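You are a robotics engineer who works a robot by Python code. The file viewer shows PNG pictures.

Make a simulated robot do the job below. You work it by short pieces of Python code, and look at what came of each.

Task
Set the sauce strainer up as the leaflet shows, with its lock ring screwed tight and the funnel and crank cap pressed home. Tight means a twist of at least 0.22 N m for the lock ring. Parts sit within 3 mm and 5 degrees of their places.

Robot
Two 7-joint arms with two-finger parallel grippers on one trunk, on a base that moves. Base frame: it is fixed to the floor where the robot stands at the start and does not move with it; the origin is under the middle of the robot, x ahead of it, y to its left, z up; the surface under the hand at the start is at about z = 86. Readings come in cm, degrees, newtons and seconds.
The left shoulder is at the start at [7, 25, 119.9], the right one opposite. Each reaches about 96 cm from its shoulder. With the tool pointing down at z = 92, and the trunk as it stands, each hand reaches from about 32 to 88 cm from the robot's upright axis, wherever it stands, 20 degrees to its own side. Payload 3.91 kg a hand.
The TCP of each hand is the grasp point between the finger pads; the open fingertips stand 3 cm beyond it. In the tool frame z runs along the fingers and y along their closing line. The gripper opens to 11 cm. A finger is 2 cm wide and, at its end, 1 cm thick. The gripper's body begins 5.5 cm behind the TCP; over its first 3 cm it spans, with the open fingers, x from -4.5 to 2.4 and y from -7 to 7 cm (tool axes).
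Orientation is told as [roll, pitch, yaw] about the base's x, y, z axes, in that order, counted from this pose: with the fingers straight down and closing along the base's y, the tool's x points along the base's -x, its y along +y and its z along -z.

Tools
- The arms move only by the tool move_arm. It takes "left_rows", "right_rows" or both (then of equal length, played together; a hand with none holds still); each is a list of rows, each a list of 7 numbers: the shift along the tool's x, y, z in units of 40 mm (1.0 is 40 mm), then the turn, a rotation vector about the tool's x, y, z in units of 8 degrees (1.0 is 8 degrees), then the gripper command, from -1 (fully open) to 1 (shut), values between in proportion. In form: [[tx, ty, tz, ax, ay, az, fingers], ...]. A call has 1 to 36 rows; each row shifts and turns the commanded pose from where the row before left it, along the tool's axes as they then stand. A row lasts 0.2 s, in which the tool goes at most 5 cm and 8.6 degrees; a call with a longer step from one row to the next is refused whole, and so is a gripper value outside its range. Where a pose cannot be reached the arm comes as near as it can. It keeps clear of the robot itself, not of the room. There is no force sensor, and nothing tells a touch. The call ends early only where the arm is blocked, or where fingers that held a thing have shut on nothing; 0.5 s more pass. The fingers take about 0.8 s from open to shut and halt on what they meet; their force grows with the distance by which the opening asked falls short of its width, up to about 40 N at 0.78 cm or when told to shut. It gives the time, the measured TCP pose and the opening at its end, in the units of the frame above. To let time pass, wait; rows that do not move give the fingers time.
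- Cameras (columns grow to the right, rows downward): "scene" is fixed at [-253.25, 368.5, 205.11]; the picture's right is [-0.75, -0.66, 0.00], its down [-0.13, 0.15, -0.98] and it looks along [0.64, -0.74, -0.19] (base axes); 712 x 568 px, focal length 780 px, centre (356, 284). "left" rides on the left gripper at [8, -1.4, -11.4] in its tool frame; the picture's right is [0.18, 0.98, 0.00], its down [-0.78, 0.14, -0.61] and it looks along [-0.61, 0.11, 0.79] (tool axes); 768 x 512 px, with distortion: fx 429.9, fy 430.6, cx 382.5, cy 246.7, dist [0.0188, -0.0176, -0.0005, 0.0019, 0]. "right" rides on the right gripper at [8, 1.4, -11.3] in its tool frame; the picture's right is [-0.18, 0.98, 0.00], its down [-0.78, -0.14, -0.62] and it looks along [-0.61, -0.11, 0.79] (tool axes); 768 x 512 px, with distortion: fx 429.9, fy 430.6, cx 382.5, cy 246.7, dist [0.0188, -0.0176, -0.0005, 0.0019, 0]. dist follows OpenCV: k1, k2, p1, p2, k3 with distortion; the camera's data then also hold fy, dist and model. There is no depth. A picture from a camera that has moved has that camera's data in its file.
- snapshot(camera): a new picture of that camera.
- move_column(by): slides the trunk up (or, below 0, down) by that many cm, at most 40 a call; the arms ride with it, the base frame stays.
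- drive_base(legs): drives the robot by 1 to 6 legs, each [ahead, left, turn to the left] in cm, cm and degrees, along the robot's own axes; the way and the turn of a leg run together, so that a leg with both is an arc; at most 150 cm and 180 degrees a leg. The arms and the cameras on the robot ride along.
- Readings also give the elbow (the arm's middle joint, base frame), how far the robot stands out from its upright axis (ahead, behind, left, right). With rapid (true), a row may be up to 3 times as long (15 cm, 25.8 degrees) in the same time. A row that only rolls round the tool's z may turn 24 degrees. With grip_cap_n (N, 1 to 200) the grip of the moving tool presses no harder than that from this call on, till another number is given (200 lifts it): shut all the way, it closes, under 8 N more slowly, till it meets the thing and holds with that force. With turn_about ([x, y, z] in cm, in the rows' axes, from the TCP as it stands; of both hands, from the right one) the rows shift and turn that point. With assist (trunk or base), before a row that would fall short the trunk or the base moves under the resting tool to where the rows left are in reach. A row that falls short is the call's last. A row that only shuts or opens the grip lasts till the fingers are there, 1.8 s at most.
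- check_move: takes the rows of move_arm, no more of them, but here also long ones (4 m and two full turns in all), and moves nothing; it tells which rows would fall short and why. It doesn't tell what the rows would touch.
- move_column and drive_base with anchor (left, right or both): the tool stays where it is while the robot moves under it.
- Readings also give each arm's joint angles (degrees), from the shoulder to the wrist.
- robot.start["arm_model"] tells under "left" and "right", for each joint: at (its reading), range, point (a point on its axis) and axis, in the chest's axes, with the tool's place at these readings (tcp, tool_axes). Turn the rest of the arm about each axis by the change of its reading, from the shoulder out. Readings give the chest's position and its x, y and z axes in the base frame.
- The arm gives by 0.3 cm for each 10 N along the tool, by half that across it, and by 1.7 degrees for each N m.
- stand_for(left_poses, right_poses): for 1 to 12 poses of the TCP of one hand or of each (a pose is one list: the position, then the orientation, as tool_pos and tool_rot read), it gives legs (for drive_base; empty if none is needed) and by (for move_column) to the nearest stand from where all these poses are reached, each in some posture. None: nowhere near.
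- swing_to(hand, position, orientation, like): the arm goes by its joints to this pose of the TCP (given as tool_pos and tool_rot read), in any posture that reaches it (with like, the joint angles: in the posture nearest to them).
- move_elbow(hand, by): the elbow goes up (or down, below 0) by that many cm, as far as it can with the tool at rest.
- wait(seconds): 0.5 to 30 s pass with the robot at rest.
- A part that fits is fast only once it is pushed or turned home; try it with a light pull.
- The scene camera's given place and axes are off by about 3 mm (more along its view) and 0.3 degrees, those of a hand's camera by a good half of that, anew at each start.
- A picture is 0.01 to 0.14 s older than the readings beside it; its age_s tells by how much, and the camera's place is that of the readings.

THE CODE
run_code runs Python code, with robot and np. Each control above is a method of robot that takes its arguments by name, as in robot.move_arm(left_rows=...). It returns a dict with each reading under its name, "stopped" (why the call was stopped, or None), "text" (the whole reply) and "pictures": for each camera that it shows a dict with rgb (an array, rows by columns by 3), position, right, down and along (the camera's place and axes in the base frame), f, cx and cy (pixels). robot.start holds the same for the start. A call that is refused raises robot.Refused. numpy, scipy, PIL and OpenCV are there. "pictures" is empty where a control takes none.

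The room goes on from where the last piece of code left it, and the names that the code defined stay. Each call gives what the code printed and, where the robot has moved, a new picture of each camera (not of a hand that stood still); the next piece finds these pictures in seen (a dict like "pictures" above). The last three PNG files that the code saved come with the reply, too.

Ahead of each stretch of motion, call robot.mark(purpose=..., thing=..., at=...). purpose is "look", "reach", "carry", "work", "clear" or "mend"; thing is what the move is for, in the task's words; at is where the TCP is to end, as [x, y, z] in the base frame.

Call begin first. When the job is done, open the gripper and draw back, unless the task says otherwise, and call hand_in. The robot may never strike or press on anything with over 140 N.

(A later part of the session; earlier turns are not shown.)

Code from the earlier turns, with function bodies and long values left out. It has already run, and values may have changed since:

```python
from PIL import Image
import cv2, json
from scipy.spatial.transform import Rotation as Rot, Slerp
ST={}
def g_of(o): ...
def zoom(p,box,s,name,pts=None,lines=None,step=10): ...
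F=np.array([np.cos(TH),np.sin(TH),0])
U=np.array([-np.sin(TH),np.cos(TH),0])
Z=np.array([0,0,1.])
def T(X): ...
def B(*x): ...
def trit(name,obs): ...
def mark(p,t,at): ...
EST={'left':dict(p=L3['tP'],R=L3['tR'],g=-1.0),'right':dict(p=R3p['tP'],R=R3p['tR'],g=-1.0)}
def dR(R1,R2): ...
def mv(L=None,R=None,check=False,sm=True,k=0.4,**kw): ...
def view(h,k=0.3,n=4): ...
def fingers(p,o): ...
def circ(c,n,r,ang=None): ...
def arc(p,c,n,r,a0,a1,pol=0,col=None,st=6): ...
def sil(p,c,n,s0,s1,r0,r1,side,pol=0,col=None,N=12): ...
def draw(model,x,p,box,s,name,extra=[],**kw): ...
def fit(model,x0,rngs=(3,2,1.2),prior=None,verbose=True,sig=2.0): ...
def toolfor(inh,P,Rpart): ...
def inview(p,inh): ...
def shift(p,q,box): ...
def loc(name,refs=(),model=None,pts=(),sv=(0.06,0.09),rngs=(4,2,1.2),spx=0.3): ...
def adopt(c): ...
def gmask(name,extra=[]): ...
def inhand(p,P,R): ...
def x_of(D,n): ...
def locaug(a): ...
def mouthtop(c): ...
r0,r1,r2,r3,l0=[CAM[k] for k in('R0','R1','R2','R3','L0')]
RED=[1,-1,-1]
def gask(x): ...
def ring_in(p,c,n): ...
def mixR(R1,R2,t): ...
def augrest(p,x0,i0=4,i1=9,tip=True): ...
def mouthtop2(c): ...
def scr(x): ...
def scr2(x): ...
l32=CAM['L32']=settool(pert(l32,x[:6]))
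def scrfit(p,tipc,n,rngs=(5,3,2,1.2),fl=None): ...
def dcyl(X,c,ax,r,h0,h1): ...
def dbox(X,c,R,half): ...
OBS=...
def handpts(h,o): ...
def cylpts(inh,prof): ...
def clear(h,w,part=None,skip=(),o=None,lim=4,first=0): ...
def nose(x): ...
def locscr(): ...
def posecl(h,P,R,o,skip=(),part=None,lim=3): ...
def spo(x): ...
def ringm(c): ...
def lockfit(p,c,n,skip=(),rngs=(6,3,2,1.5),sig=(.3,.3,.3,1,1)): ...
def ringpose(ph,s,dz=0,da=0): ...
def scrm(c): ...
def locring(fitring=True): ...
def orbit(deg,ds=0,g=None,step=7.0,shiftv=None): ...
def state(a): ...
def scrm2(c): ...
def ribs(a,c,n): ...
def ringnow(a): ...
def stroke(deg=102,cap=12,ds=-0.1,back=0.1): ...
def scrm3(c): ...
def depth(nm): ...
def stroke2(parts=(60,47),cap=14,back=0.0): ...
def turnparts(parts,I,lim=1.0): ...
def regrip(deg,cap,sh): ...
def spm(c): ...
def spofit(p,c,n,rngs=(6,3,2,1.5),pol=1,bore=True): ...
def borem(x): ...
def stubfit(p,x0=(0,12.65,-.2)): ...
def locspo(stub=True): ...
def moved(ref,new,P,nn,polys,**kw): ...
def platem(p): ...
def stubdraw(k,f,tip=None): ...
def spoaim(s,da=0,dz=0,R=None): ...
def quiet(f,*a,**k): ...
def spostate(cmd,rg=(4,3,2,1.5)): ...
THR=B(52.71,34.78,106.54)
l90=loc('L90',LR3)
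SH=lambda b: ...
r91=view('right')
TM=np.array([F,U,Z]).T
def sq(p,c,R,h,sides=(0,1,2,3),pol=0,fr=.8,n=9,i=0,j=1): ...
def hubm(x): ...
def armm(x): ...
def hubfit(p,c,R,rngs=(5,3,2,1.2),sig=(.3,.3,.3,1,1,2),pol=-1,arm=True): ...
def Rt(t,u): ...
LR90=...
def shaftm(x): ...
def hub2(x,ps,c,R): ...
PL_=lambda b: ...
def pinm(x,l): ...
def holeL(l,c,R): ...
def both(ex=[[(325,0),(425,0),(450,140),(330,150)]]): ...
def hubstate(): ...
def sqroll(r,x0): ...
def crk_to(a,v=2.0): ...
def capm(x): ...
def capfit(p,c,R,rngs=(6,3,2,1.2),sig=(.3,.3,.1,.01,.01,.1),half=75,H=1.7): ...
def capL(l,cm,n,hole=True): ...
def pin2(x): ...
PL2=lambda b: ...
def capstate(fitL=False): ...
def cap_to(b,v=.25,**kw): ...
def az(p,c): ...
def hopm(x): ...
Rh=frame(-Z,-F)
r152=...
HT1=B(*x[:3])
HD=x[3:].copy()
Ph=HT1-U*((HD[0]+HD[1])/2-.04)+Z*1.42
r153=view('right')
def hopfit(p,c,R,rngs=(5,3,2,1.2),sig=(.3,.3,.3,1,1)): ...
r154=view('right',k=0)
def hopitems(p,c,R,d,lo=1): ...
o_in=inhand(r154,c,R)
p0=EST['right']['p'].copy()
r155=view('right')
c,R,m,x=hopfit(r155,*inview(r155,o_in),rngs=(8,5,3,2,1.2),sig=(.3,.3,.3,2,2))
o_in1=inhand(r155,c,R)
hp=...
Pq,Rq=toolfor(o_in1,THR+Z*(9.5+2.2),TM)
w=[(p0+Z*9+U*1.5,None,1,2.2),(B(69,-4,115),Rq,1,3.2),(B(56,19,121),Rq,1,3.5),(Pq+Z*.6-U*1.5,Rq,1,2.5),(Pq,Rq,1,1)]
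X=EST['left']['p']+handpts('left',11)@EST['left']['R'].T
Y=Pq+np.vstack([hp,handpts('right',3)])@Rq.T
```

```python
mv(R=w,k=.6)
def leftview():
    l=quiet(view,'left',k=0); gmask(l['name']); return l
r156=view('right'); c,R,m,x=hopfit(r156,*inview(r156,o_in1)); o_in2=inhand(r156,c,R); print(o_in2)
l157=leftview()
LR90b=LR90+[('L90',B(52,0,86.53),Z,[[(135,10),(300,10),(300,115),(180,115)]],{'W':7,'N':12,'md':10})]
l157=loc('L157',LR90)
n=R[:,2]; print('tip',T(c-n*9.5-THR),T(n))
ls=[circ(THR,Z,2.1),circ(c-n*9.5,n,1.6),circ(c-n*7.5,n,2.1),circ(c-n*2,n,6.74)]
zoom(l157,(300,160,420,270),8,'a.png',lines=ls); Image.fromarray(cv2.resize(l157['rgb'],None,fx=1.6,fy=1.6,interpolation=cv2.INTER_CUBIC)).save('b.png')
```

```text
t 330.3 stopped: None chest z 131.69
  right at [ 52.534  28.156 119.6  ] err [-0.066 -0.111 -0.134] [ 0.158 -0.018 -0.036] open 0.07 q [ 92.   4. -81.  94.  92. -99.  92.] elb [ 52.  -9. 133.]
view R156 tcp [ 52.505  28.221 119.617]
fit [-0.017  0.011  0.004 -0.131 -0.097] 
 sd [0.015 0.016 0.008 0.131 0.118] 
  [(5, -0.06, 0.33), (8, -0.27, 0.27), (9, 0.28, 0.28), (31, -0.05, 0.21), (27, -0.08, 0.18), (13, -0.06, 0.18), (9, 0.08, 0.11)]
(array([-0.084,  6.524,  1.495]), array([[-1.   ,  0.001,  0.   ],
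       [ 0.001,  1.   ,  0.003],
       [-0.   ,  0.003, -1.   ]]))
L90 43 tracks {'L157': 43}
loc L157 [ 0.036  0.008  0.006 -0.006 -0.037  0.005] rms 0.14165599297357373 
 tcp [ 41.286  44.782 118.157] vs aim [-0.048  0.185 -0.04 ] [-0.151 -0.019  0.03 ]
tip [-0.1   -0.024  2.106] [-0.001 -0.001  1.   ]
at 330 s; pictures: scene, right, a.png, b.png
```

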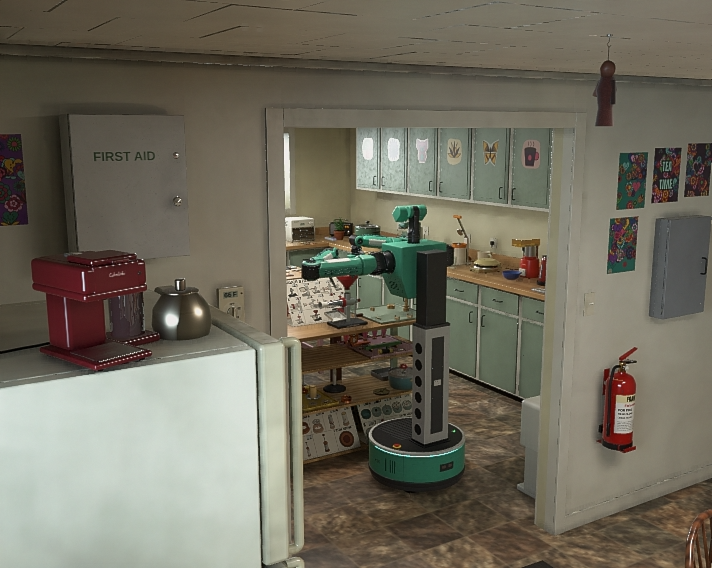

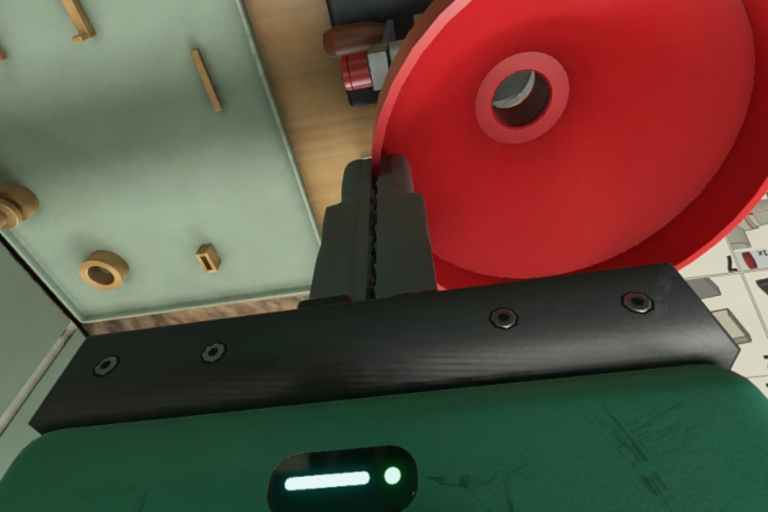

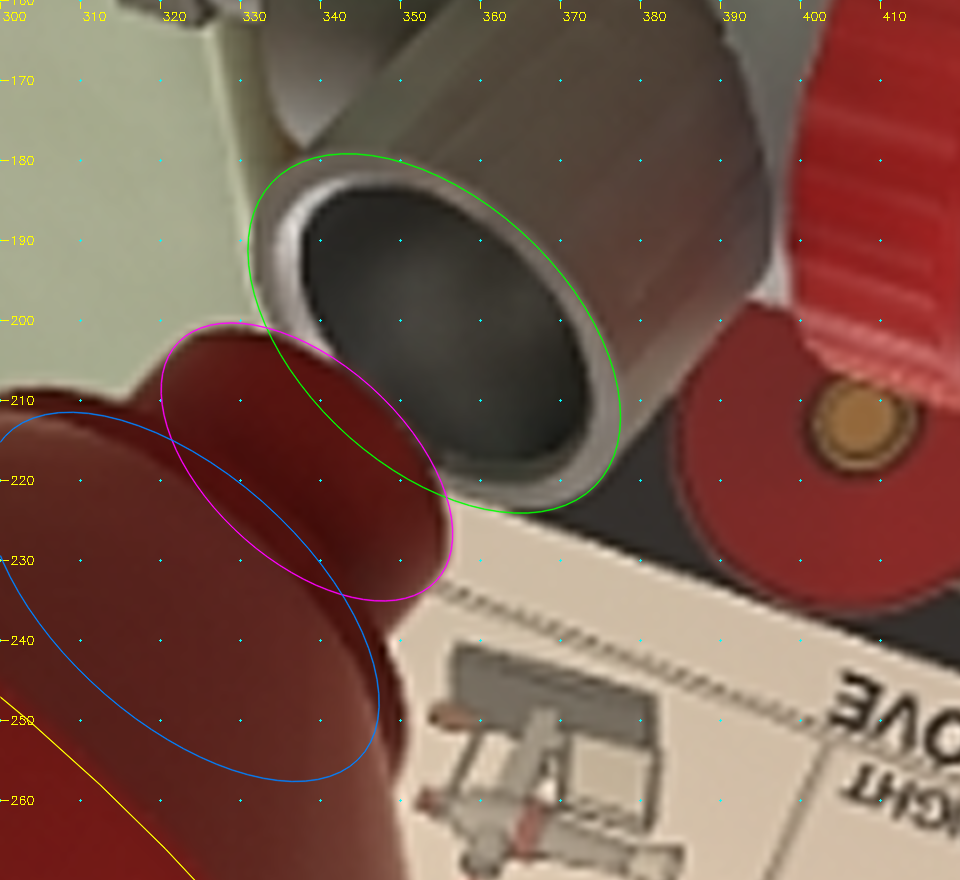

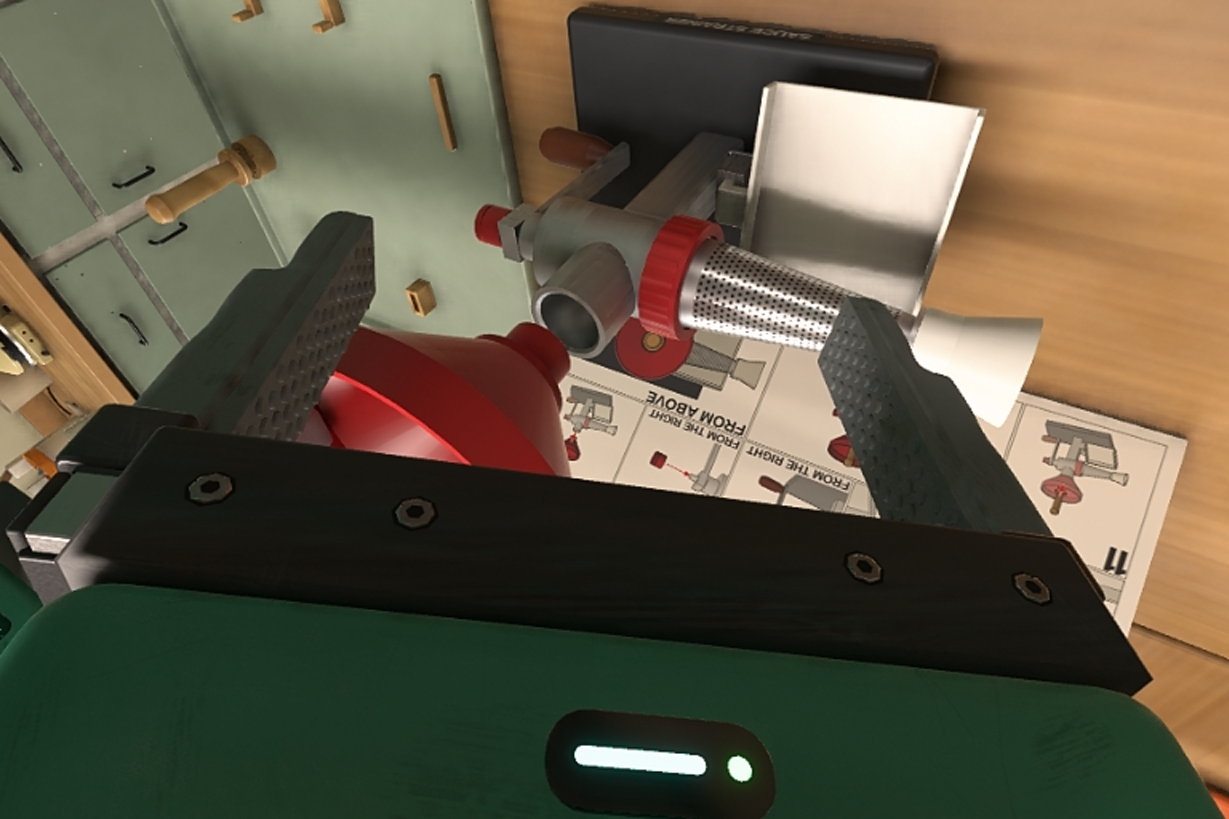

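```python
def neckL(l,tip,n):
    a=az(l,tip)
    def m(x):
        c=tip+F*x[0]+U*x[1]; return [arc(l,c+n*.1,n,x[2],a-80,a+80,-1,RED,st=8)]+[sil(l,c,n,.2,.9,x[2],x[2],sd,-1,RED,N=6) for sd in(1,-1)]
    return fit(m,[0,0,1.57],rngs=(2.5,1.5,1.2),sig=np.array([.3,.3,.05])),m
def throatL(l):
    def m(x):
        c=THR+F*x[0]+U*x[1]; a=az(l,THR); return [arc(l,c,Z,x[2],a-100,a+100,0,st=8),arc(l,c,Z,x[3],a-60,a+60,1,st=8)]
    return fit(m,[0,0,2.08,1.75],rngs=(1.5,1.2),sig=np.array([.3,.3,.05,.1])),m
xt_,m=throatL(l157); xn_,m=neckL(l157,c-n*9.5,n)
zoom(r156,(480,60,560,135),10,'c.png',lines=[circ(THR,Z,2.1),circ(THR,Z,1.75),circ(THR-Z*.15,Z,1.6)])
adopt(r156); o_in=o_in1; Pq,Rq=toolfor(o_in,THR+Z*(9.5+.45),TM)
mv(R=[(Pq,Rq,1,.6)],k=0)
def hopstate():
    r=quiet(view,'right',k=0); c,R,m,x=quiet(hopfit,r,*inview(r,o_in)); l=leftview(); l=quiet(loc,l['name'],LR90); n=R[:,2]
    print(r['name'],'tip',T(c-n*9.5-THR),'tilt',np.degrees(T(n)[:2]),'inhand',x,'lag',T(r['tP']-EST['right']['p']),T(dR(r['tR'],EST['right']['R'])),'open',ST['right']['o'])
    zoom(l,(300,160,420,270),8,'a.png',lines=[circ(THR,Z,2.1),circ(c-n*9.5,n,1.57),circ(c-n*7.5,n,2.35),circ(c-n*2,n,6.74)])
    zoom(r,(480,60,560,135),10,'b.png',lines=[circ(THR,Z,2.1),circ(THR,Z,1.75),circ(THR-Z*.15,Z,1.6)]); return r,l,c,n
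r,l,c,n=hopstate(); xn_,m=neckL(l,c-n*9.5,n)
```

```text
fit [-0.054  0.016  2.102  1.789] 
 sd [0.014 0.013 0.011 0.018] 
  [(23, 0.03, 0.09), (15, -0.03, 0.13)]
fit [-0.054  0.048  1.582] 
 sd [0.014 0.011 0.007] 
  [(21, -0.04, 0.07), (6, -0.06, 0.06), (6, -0.05, 0.06)]
t 331.6 stopped: None chest z 131.69
  right at [ 52.62   28.183 118.03 ] err [ 0.02  -0.084  0.046] [-0.042  0.082 -0.036] open 0.07 q [ 90.   4. -82.  95.  91. -98.  92.] elb [ 52.  -9. 132.]
R158 tip [-0.063 -0.042  0.461] tilt [0.163 0.122] inhand [-0.008  0.004  0.006 -0.072 -0.02 ] lag [-0.021 -0.025  0.012] [-0.05   0.183  0.021] open 0.07
fit [-0.098 -0.052  1.543] 
 sd [0.016 0.014 0.011] 
  [(21, 0.07, 0.18), (5, -0.07, 0.07), (5, -0.08, 0.17)]
at 332 s; pictures: scene, right, c.png, a.png, b.png
```

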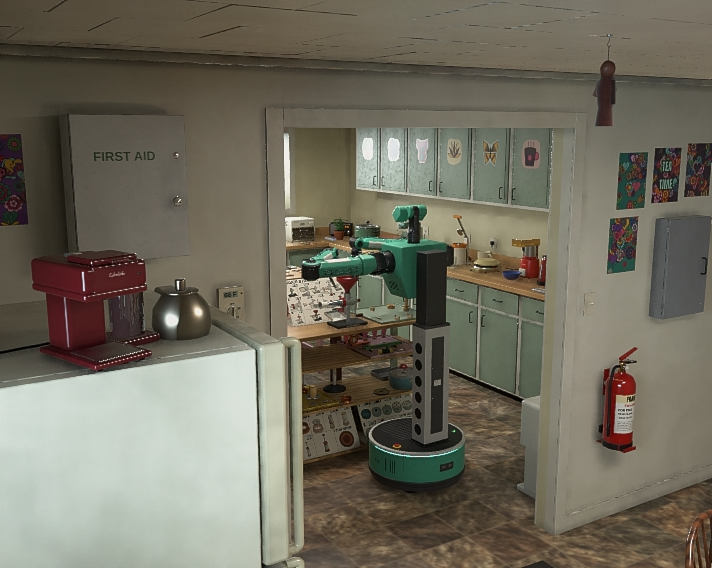

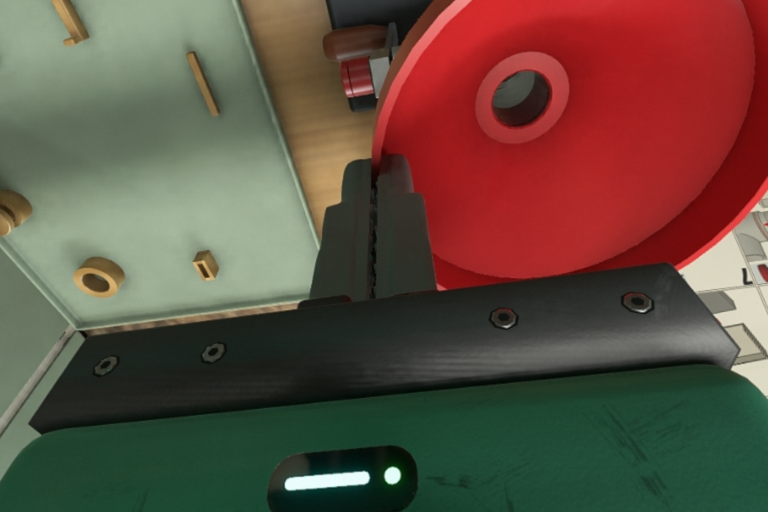

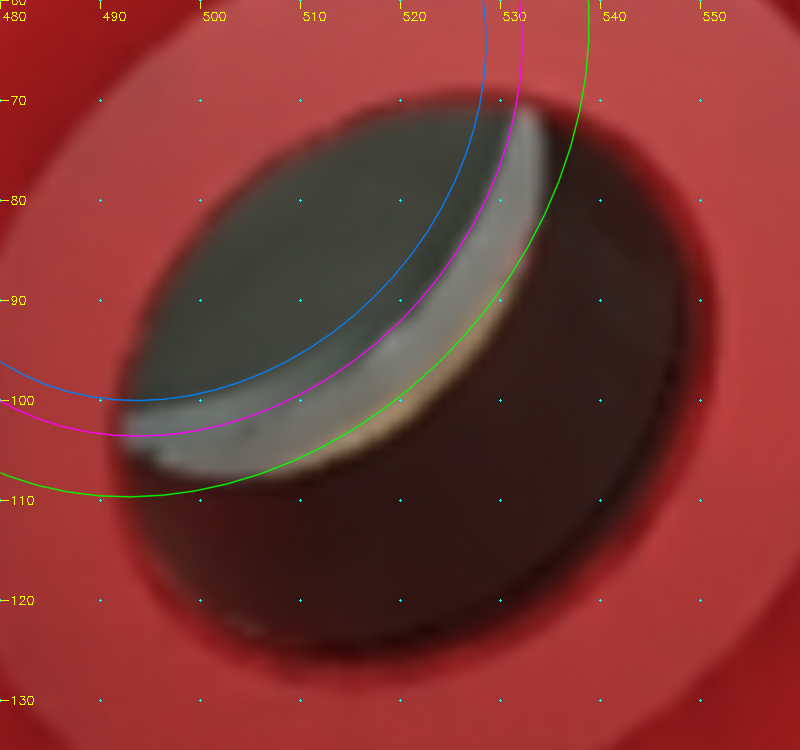

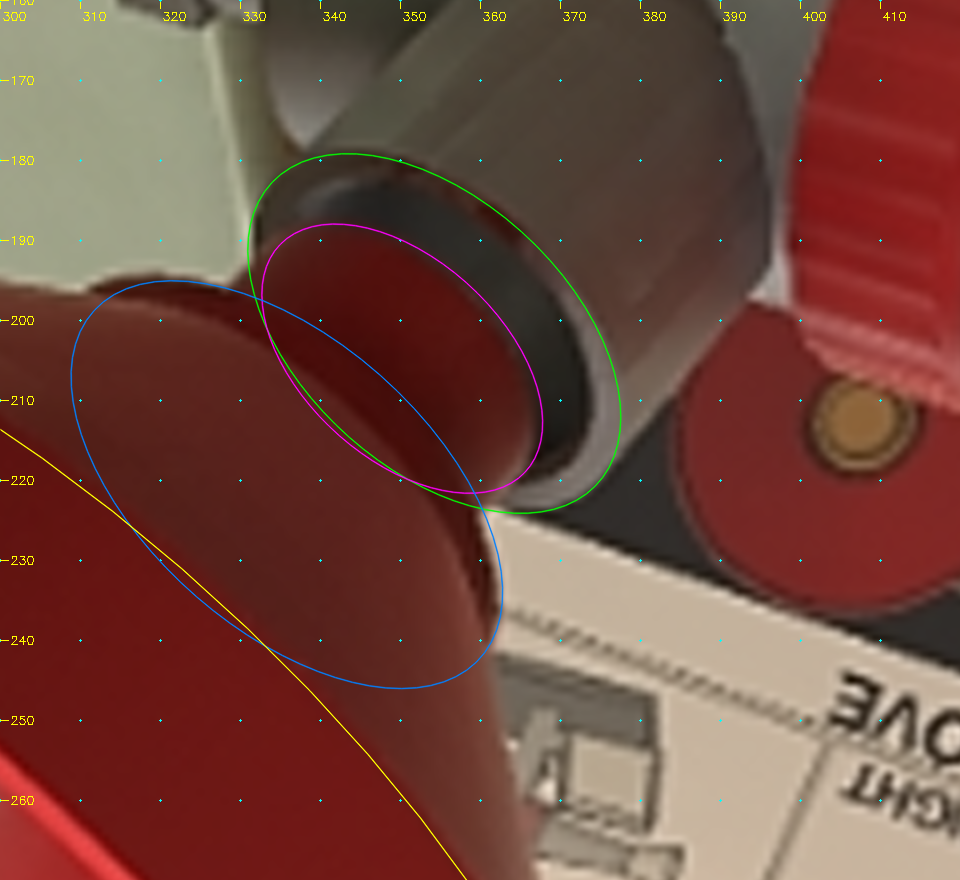

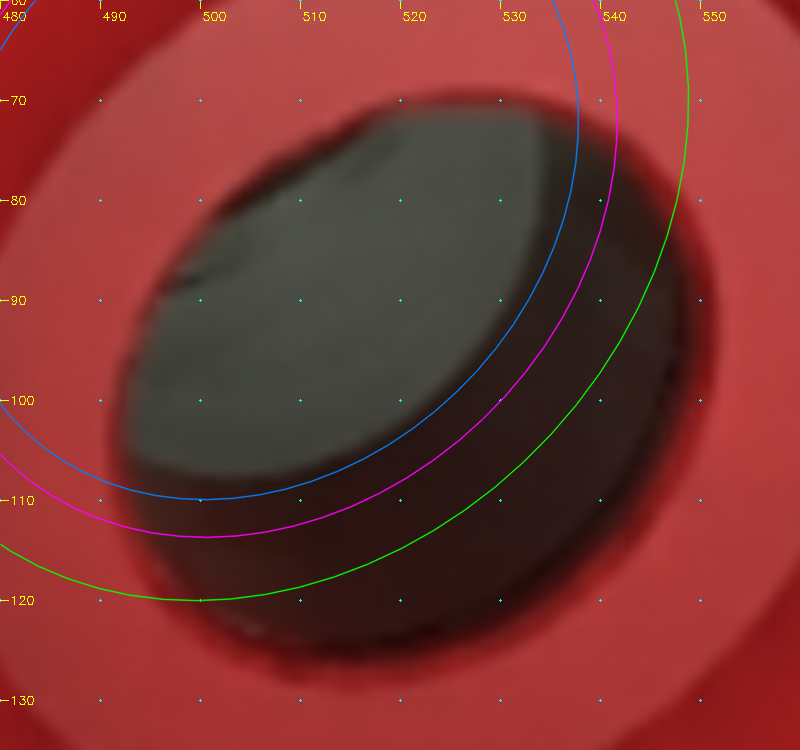

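```python
p0=EST['right']['p']+F*.05+U*.04
mv(R=[(p0-Z*.25,None,1,.3),(p0-Z*1.15,None,1,.3)],k=0); r,l,c,n=hopstate()
if T(c-n*9.5-THR)[2]<-.55:
    mv(R=[(p0-Z*2.65,None,1,.35)],k=0); r,l,c,n=hopstate()
```

```text
t 333.2 stopped: None chest z 131.69
  right at [ 52.673  28.178 116.8  ] err [ 0.023 -0.128 -0.034] [-0.042  0.082 -0.036] open 0.07 q [ 90.   4. -83.  95.  90. -97.  92.] elb [ 51.  -9. 131.]
R160 tip [-0.011 -0.077 -0.713] tilt [0.139 0.091] inhand [-0.003  0.001  0.004 -0.043  0.005] lag [-0.028 -0.102 -0.011] [-0.048  0.133  0.02 ] open 0.07
t 335.0 stopped: None chest z 131.69
  right at [ 52.683  28.181 115.36 ] err [ 0.033 -0.125  0.026] [-0.042  0.082 -0.036] open 0.07 q [ 88.   4. -84.  95.  89. -96.  92.] elb [ 52.  -9. 130.]
R162 tip [ 0.034 -0.049 -2.133] tilt [0.049 0.132] inhand [-0.014  0.005  0.01  -0.092 -0.027] lag [ 0.01  -0.071  0.061] [-0.04   0.076  0.019] open 0.07
at 335 s; pictures: scene, right, a.png, b.png
```

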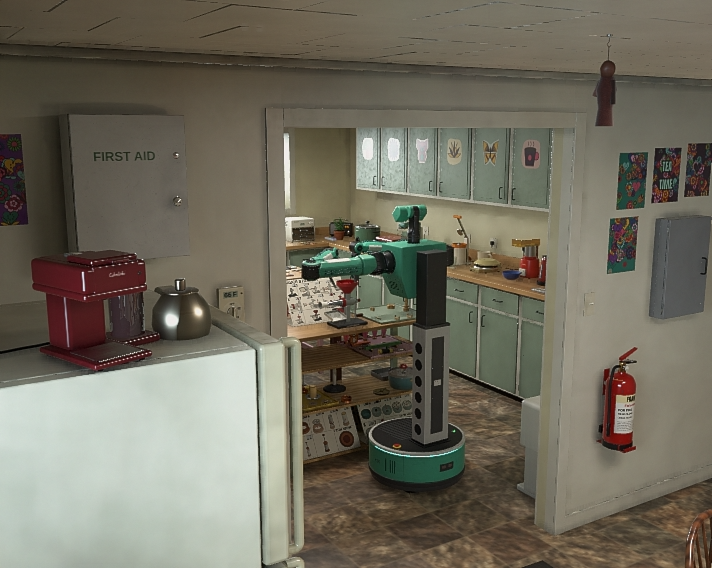

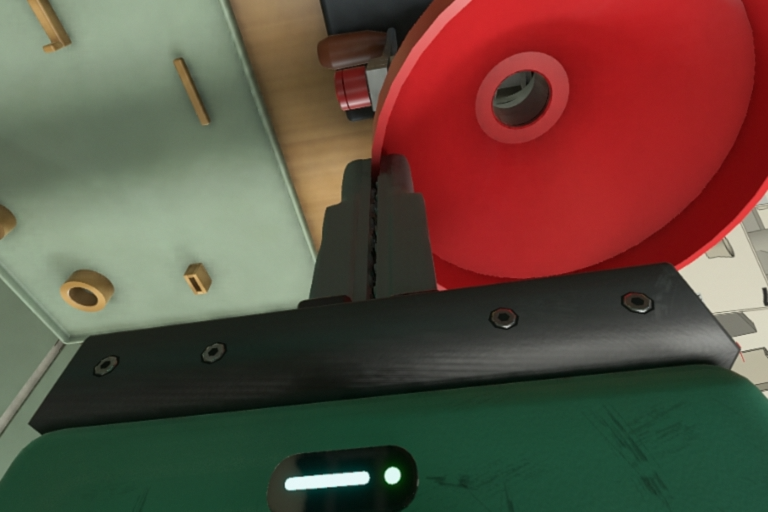

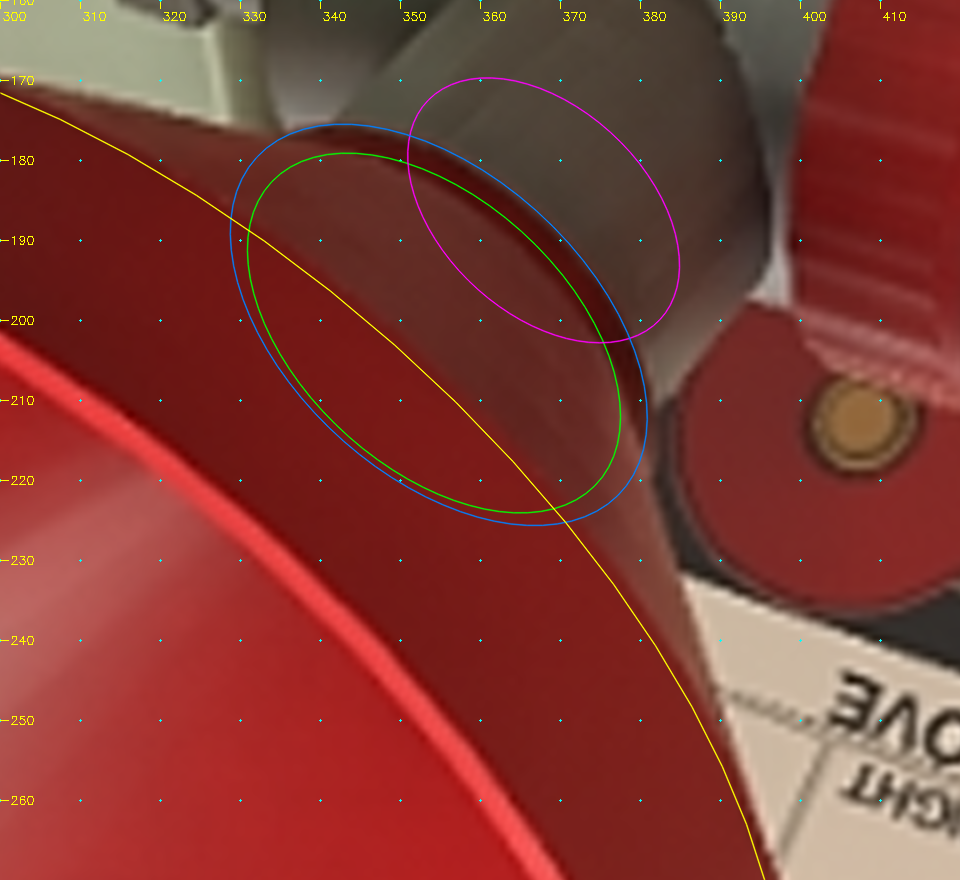

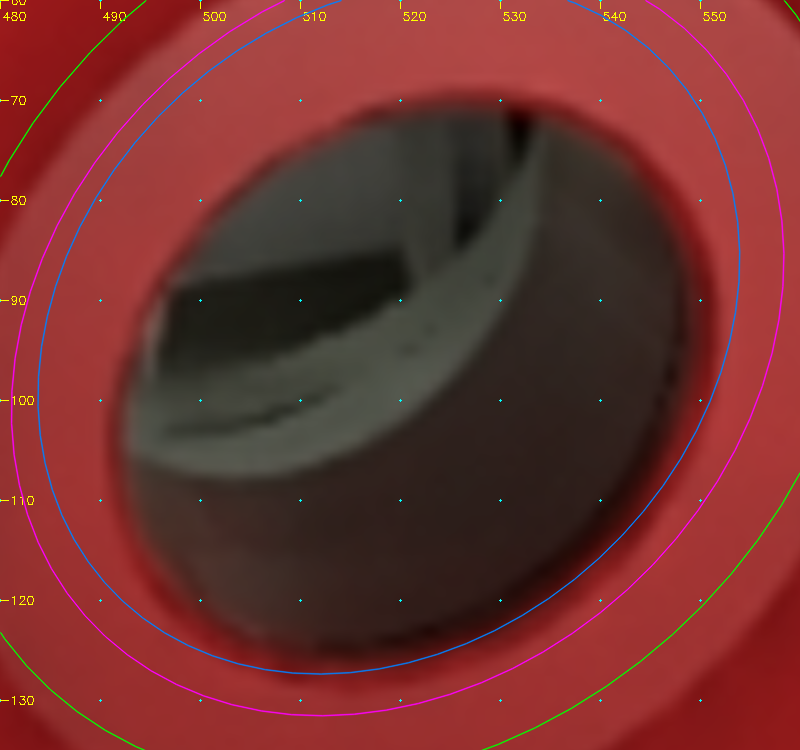

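```python
mark('work','hopper',p0-Z*2.65)
l163=l
mv(R=[(p0-Z*3.0,None,1,.2)],k=0); r,l,c,n=hopstate()
print(shift(l163,l,(340,170,385,215)),shift(l163,l,(290,195,370,265)),shift(l163,l,(398,150,450,225)))
```

```text
t 336.0 stopped: None chest z 131.57
  right at [ 52.738  28.104 115.22 ] err [ 0.088 -0.202  0.236] [ 0.058 -0.018 -0.036] open 0.07 q [ 88.   4. -84.  95.  88. -96.  92.] elb [ 52.  -9. 130.]
R164 tip [ 0.069 -0.006 -2.219] tilt [ 0.01  -0.274] inhand [-0.011 -0.003  0.047  0.223  0.002] lag [ 0.03  -0.089  0.278] [ 0.05   0.008 -0.021] open 0.07
[ 0.9  -0.04  0.99] [ 0.42 -0.42  1.  ] [0.45 0.1  0.99]
at 336 s; pictures: scene, a.png, b.png
```

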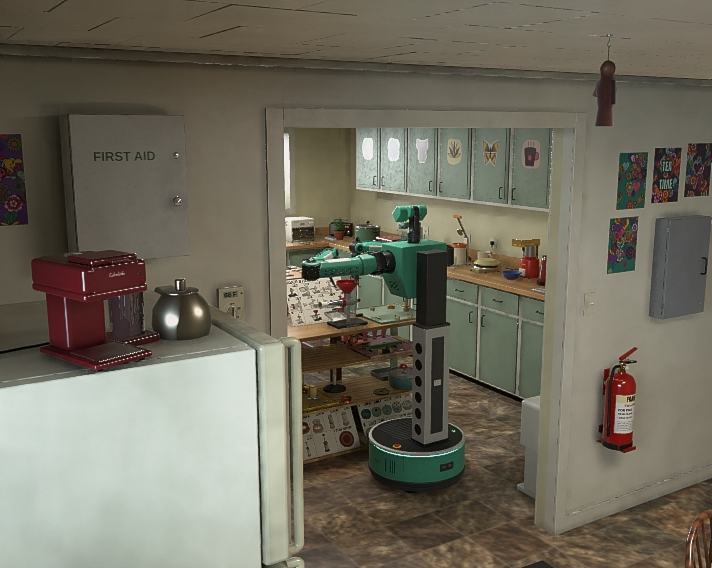

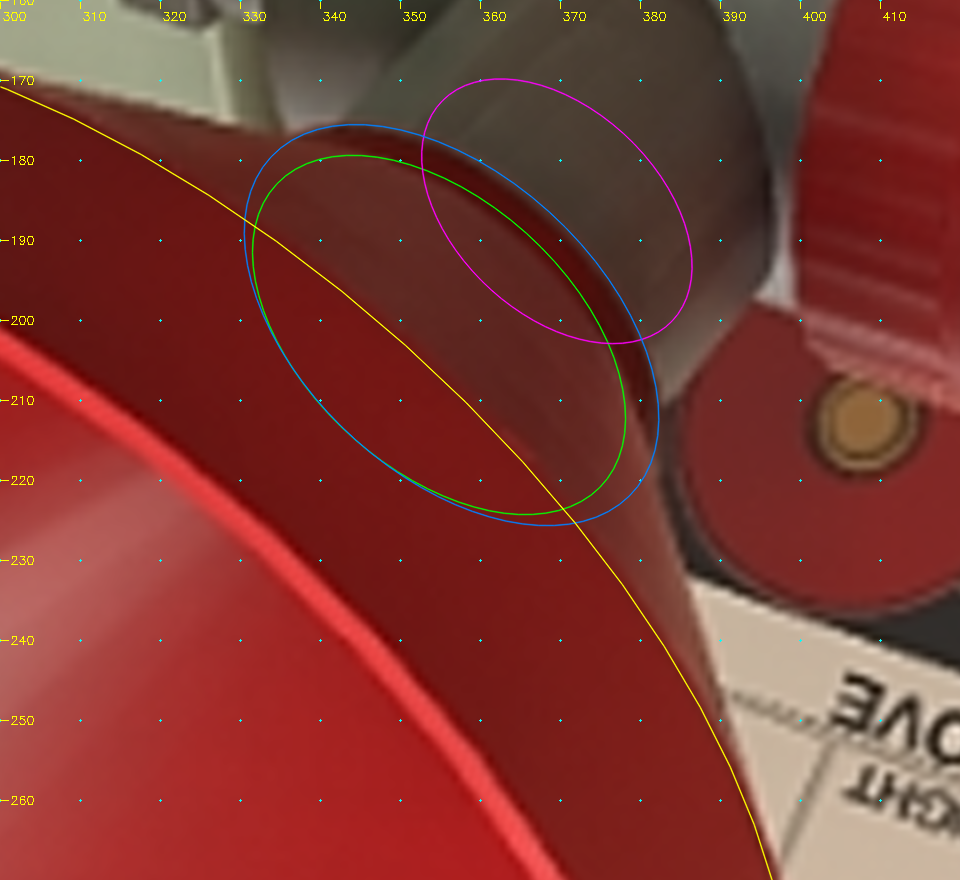

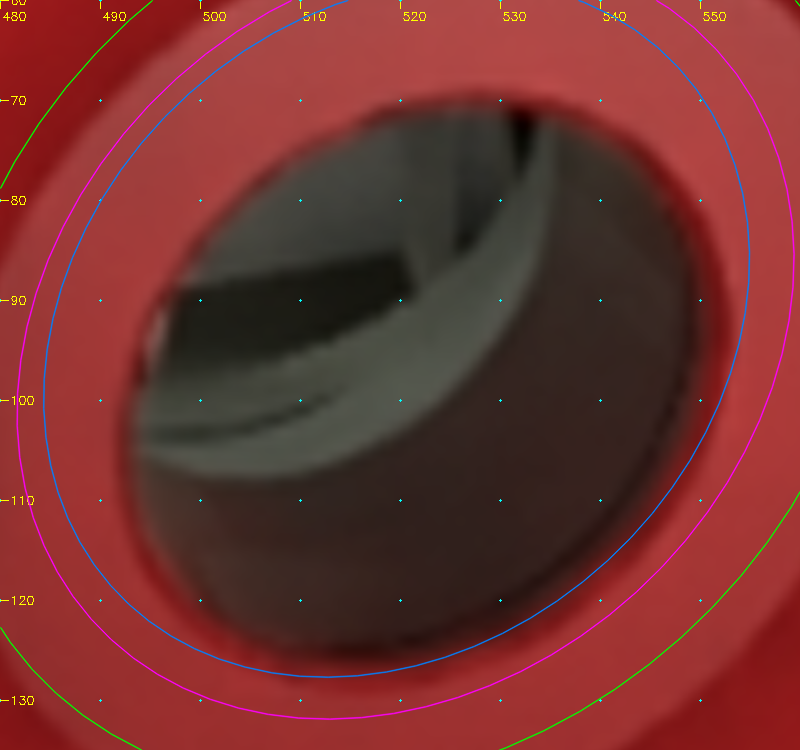

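```python
mark('clear','hopper',p0+Z*3)
mv(R=[(p0-Z*2.72,None,1,.3),(None,None,g_of(3.4))],k=0,sm=False); r,l,c,n=hopstate(); HS=c.copy(); r166,l167=r,l
X=trit('top',[(r91,(279.5,157.5)),(l32,(627.5,118.5)),(l90,(97,131.5))])
def pusm(x):
    c=B(*x[:3]); rt,hk,rk,rs,hc,rc=x[3:]; o=[]
    for p in(r91,l32,l90,r1,r0):
        o+=[sil(p,c,Z,-7.5,-3.5,rs,rs,sd,0,N=8) for sd in(1,-1)] if p is not r0 else []
        a=round(az(p,B(*X)))
        o+=[arc(p,c-Z*hk,Z,rk,a+70,a+100,0,st=10),arc(p,c-Z*hk,Z,rk,a-100,a-70,0,st=10),arc(p,c,Z,rt,a+140,a+220,0,st=10)]
        if p in(r91,l32) if False else p['name'] in('R91','L32'): o+=[arc(p,c-Z*hc,Z,rc,a-100,a+100,0,st=10)]
    o+=[arc(l32,c-Z*hk,Z,rk,az(l32,B(*X))-60,az(l32,B(*X))+60,0,st=10)]
    return o
xu=fit(pusm,list(X)+[1.05,1.1,1.3,1.1,9.2,1.9],rngs=(4,2,1.2)); PT_=B(*xu[:3])
draw(pusm,xu,l32,(470,85,655,225),6,'a.png'); draw(pusm,xu,r91,(250,35,330,175),6,'b.png')
```

```text
t 336.7 stopped: None chest z 131.56
  right at [ 52.647  28.296 115.33 ] err [-0.003 -0.01   0.066] [ 0.058  0.082 -0.036] open 3.37 q [ 88.   4. -84.  95.  88. -96.  92.] elb [ 52.  -9. 130.]
R166 tip [ 0.067  0.087 -2.215] tilt [ 0.055 -0.038] inhand [ 0.052  0.013  0.05  -0.021 -0.028] lag [-0.027  0.026 -0.001] [ 0.058  0.083 -0.025] open 3.37
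top [ 63.807 -17.725  99.289] [array([-0.3, -0.9]), array([-2.8,  2.1]), array([-0.7,  0.9])]
fit [ 63.699 -17.72   99.424   1.128   1.046   1.333   1.069   9.105   1.869] 
 sd [0.005 0.006 0.021 0.019 0.032 0.008 0.007 0.03  0.009] 
  [(8, 0.49, 0.49), (8, -0.05, 0.19), (4, 0.33, 0.33), (4, -0.4, 0.4), (9, 0.07, 0.08), (19, -0.14, 0.29), (8, 0.27, 0.49), (5, -0.13, 0.13), (4, -0.08, 0.54), (3, -0.5, 0.5), (9, -0.0, 0.08), (19, 0.05, 0.13), (8, 0.41, 0.41), (8, -0.91, 0.91), (4, 0.18, 0.18), (4, -0.48, 0.6), (9, -0.07, 0.19), (7, -0.81, 0.81), (2, 0.87, 0.87), (3, -0.13, 0.13), (4, 0.89, 0.89), (9, -0.05, 0.16), (2, -0.92, 0.92), (4, 0.87, 0.87), (9, -0.03, 0.35), (5, -0.07, 0.34)]
at 337 s; pictures: scene, right, a.png, b.png
```

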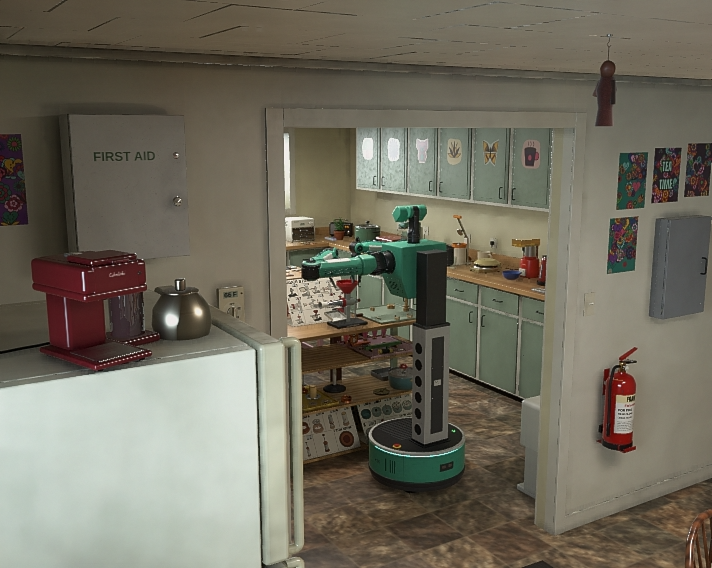

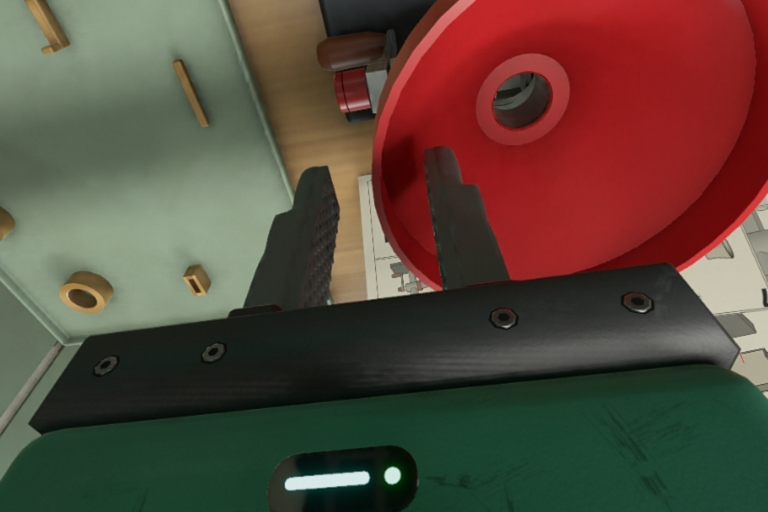

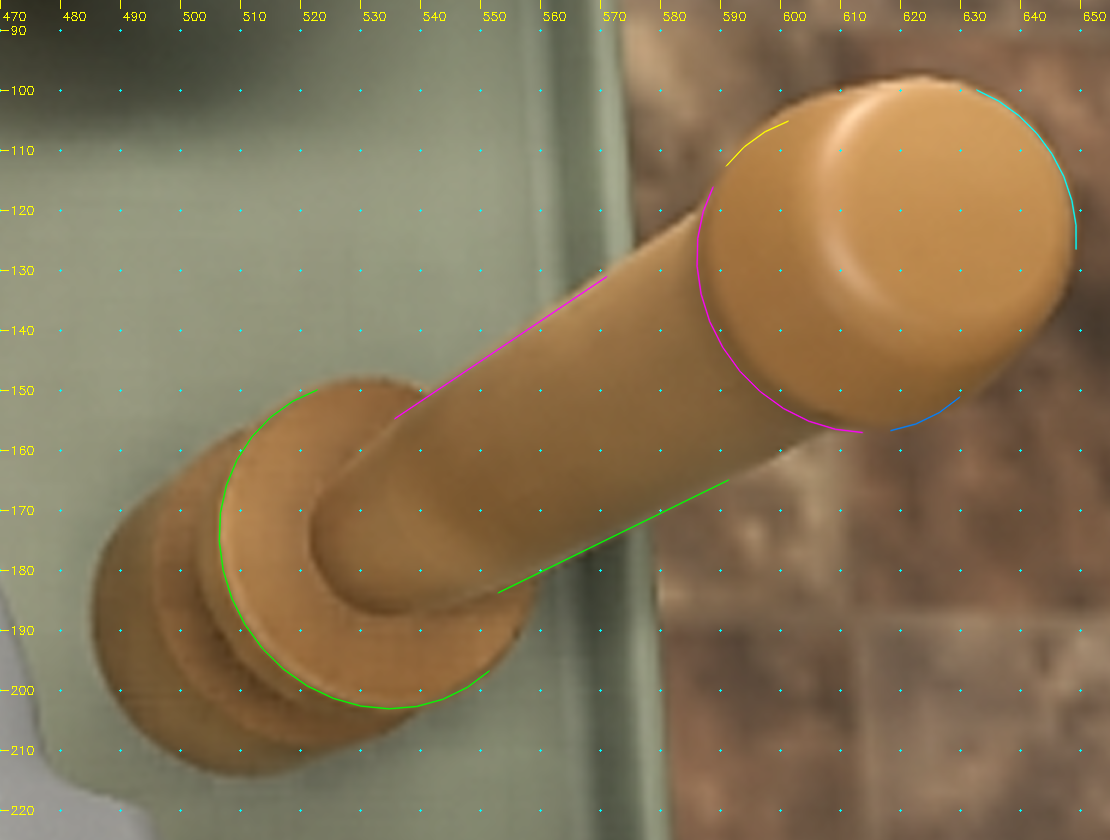

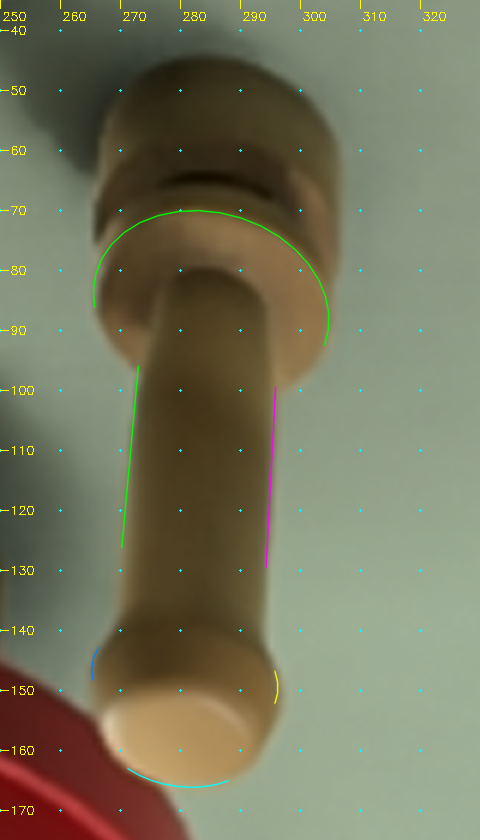

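```python
OBS['hopper']=lambda X:dcyl(X,HS,Z,6.75,-7.3,0); OBS['stomper']=lambda X:dcyl(X,PT_,Z,1.4,-13,0)
Pp=PT_+Z*.8; p0=EST['right']['p'].copy()
w=[(p0+Z*4,None,None,1.5),(B(55,19,119.5),Rh,None),(B(62,-10,110),Rh,g_of(4.8)),(Pp+Z*6.5,Rh,None),(Pp+Z*3.6,Rh,None,1.5)]
clear('right',w,first=3); t=mv(R=w,check=True)
t2=mv(R=w+[(Pp,Rh,None),(Pp+Z*6,Rh,None),(B(54,18,128),Rh,None),(B(52.7,34.8,129),Rh,None),(B(52.7,34.8,117.5),Rh,None)],check=True)
if 'every row' in t:
    mark('reach','pusher',Pp); mv(R=w,k=.6); r168=view('right')
    def pusl(c,n=Z): return [circ(c,n,1.12),circ(c-n*1.05,n,1.333),circ(c-n*9.1,n,1.87),circ(c-n*9.7,n,1.87),circ(c-n*12.9,n,1.15)]
    zoom(r168,(310,10,450,200),5,'a.png',lines=pusl(PT_))
```

```text
21 rows; near: {('hand', 'stomper'): (1.7, 20, [0.0, 2.4, 3.0]), ('hand', 'hopper'): (2.1, 3, [1.0, 1.7, 3.0])}
21 rows: every row is in reach
43 rows: every row is in reach
t 342.1 stopped: None chest z 131.88
  right at [ 63.749 -17.704 103.85 ] err [0.05  0.017 0.026] [-0.1 -0.1 -0. ] open 4.78 q [ 76.  57. -84.  99.  81. -85.  42.] elb [ 35. -41. 126.]
view R168 tcp [ 63.776 -17.717 103.885]
at 342 s; pictures: scene, right, a.png
```

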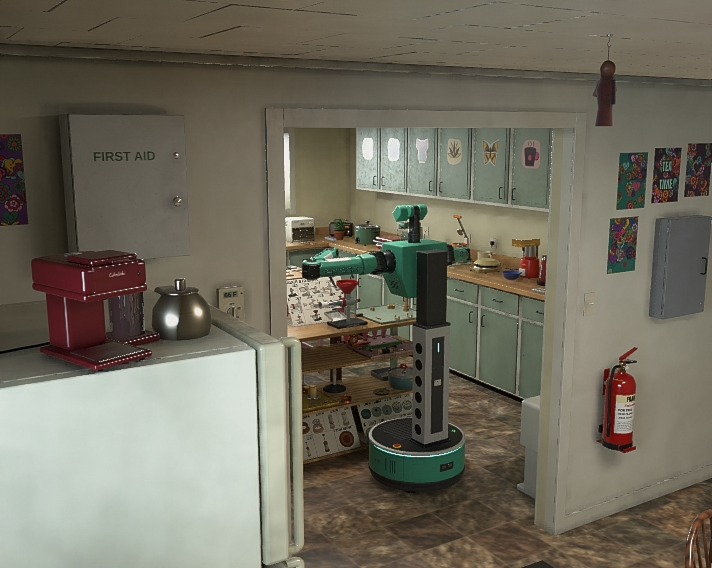

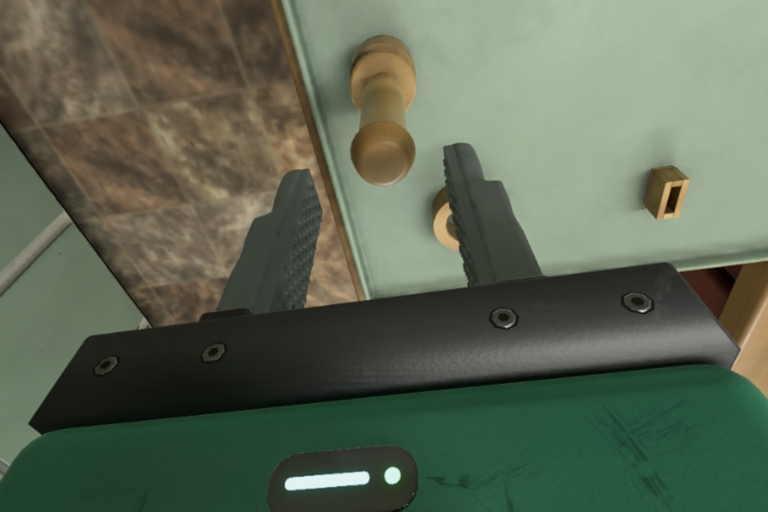

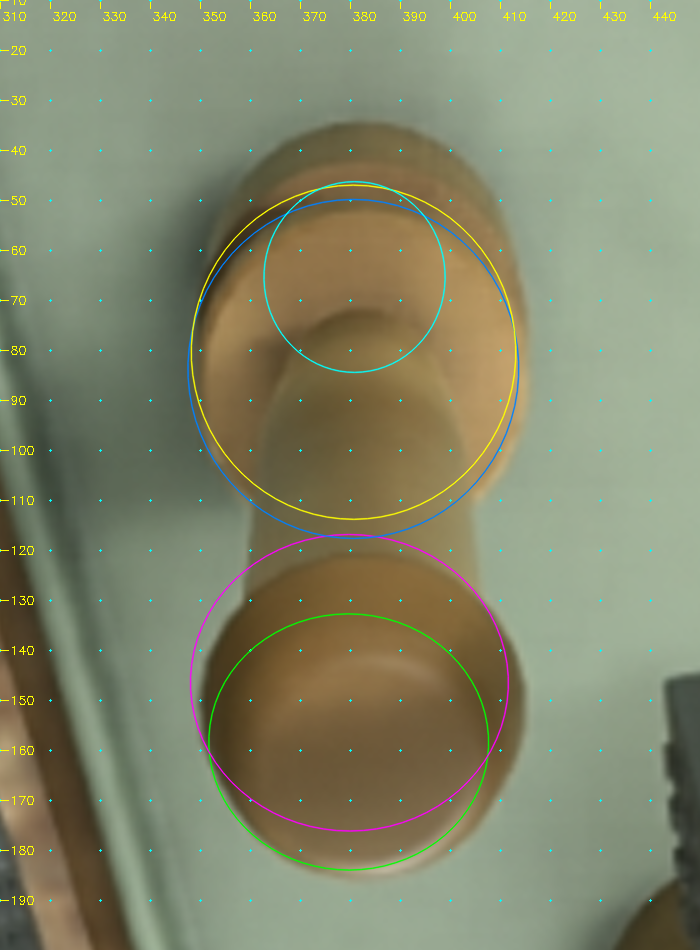

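```python
WOOD=np.array([1.,-.2,-.8])
def pusitems(p,c,n,d,grip=False):
    hk,rk,rt,hc,rc,rs=d; a=170
    o=[arc(p,c,n,rt,a+130,a+230,-1,WOOD,st=8),arc(p,c-n*hk,n,rk,a-45,a+45,0,st=8)]
    if not grip: o+=[arc(p,c-n*hk,n,rk,a+sg*80-20,a+sg*80+20,-1,WOOD,st=8) for sg in(1,-1)]
    o+=[arc(p,c-n*hc,n,rc,a+sg*115-15,a+sg*115+15,-1,WOOD,st=6) for sg in(1,-1)]+[arc(p,c-n*hc,n,rs,a-40,a+40,1,st=8)]
    o+=[sil(p,c,n,-6,-4.6,rs,rs,sd,-1,WOOD,N=6) for sd in(1,-1)]
    return o
m=lambda x:pusitems(r168,B(*x[:3]),Z,x[3:])
x=fit(m,[63.85,-17.62,99.42,1.05,1.333,1.08,9.1,1.87,1.07],rngs=(4,2,1.2),sig=np.array([.3,.3,.05,.1,.1,.1,.3,.1,.1])); PD=x[3:].copy(); PT1=B(*x[:3])
draw(m,x,r168,(310,10,450,200),5,'b.png')
def pusfit(p,c,R,grip,rngs=(5,3,2,1.2),sig=(.3,.3,.1,1,1)):
    def pose(x): return c+TM@x[:3],Rot.from_rotvec(np.radians(F*x[3]+U*x[4])).as_matrix()@R
    def m(x): cc,RR=pose(x); return pusitems(p,cc,RR[:,2],PD,grip)
    x=fit(m,np.zeros(5),rngs=rngs,sig=np.array(sig)); return pose(x)+(m,x)
adopt(r168); Pp=PT1+Z*.8+U*.04
mv(R=[(Pp,Rh,None,1.2)],k=.3); r169=view('right'); c,R,m,x=pusfit(r169,PT1,TM,False,sig=(.3,.3,.1,.01,.01)); ih=inhand(r169,c,R)[0]; print(ih)
if abs(ih[1])<.25 and abs(ih[0])<.35:
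    mv(R=[(None,None,1)],k=0,sm=False); r170=view('right',k=0); c,R,m,x=pusfit(r170,c,TM,True); u_in=inhand(r170,c,R); print(u_in)
    draw(m,x,r170,(310,40,450,240),5,'a.png')
```

```text
fit [ 63.885 -17.634  99.408   1.04    1.358   1.069   8.498   1.731   1.082] 
 sd [0.038 0.008 0.049 0.064 0.009 0.027 0.102 0.016 0.011] 
  [(13, -0.02, 0.14), (12, -0.05, 0.13), (6, 0.09, 0.28), (6, 0.11, 0.29), (5, -0.04, 0.34), (6, 0.21, 0.51), (8, 0.06, 0.19), (2, -0.34, 0.34), (3, -0.07, 0.07)]
t 343.6 stopped: None chest z 131.72
  right at [ 63.863 -17.7   100.33 ] err [-0.022 -0.105  0.122] [-0.1 -0.1 -0. ] open 4.78 q [ 74.  56. -86.  97.  80. -82.  42.] elb [ 35. -41. 125.]
view R169 tcp [ 63.892 -17.635 100.306]
fit [-0.058 -0.078 -0.037 -0.001  0.002] 
 sd [0.011 0.004 0.02  0.01  0.01 ] 
  [(13, 0.08, 0.22), (12, 0.11, 0.16), (6, 0.02, 0.24), (6, 0.16, 0.37), (6, 0.35, 0.69), (5, 0.31, 0.57), (10, -0.09, 0.31), (4, -0.41, 0.41), (4, -0.14, 0.14)]
[ 0.067 -0.076  0.935]
t 344.4 stopped: None chest z 131.72
  right at [ 63.983 -17.683 100.3  ] err [ 0.092 -0.074  0.044] [ 0.034  0.025 -0.046] open 2.54 q [ 74.  56. -86.  97.  80. -82.  42.] elb [ 35. -41. 125.]
view R170 tcp [ 63.949 -17.598 100.269]
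fit [ 0.05   0.111  0.024 -0.581  0.31 ] 
 sd [0.015 0.007 0.024 0.079 0.074] 
  [(13, -0.04, 0.21), (12, -0.05, 0.07), (6, 0.24, 0.55), (6, 0.38, 0.68), (9, 0.22, 0.26), (4, -0.41, 0.41), (4, -0.19, 0.19)]
(array([ 0.072, -0.005,  0.874]), array([[-1.   , -0.   , -0.004],
       [-0.   ,  1.   ,  0.011],
       [ 0.004,  0.011, -1.   ]]))
at 344 s; pictures: scene, right, b.png, a.png
```

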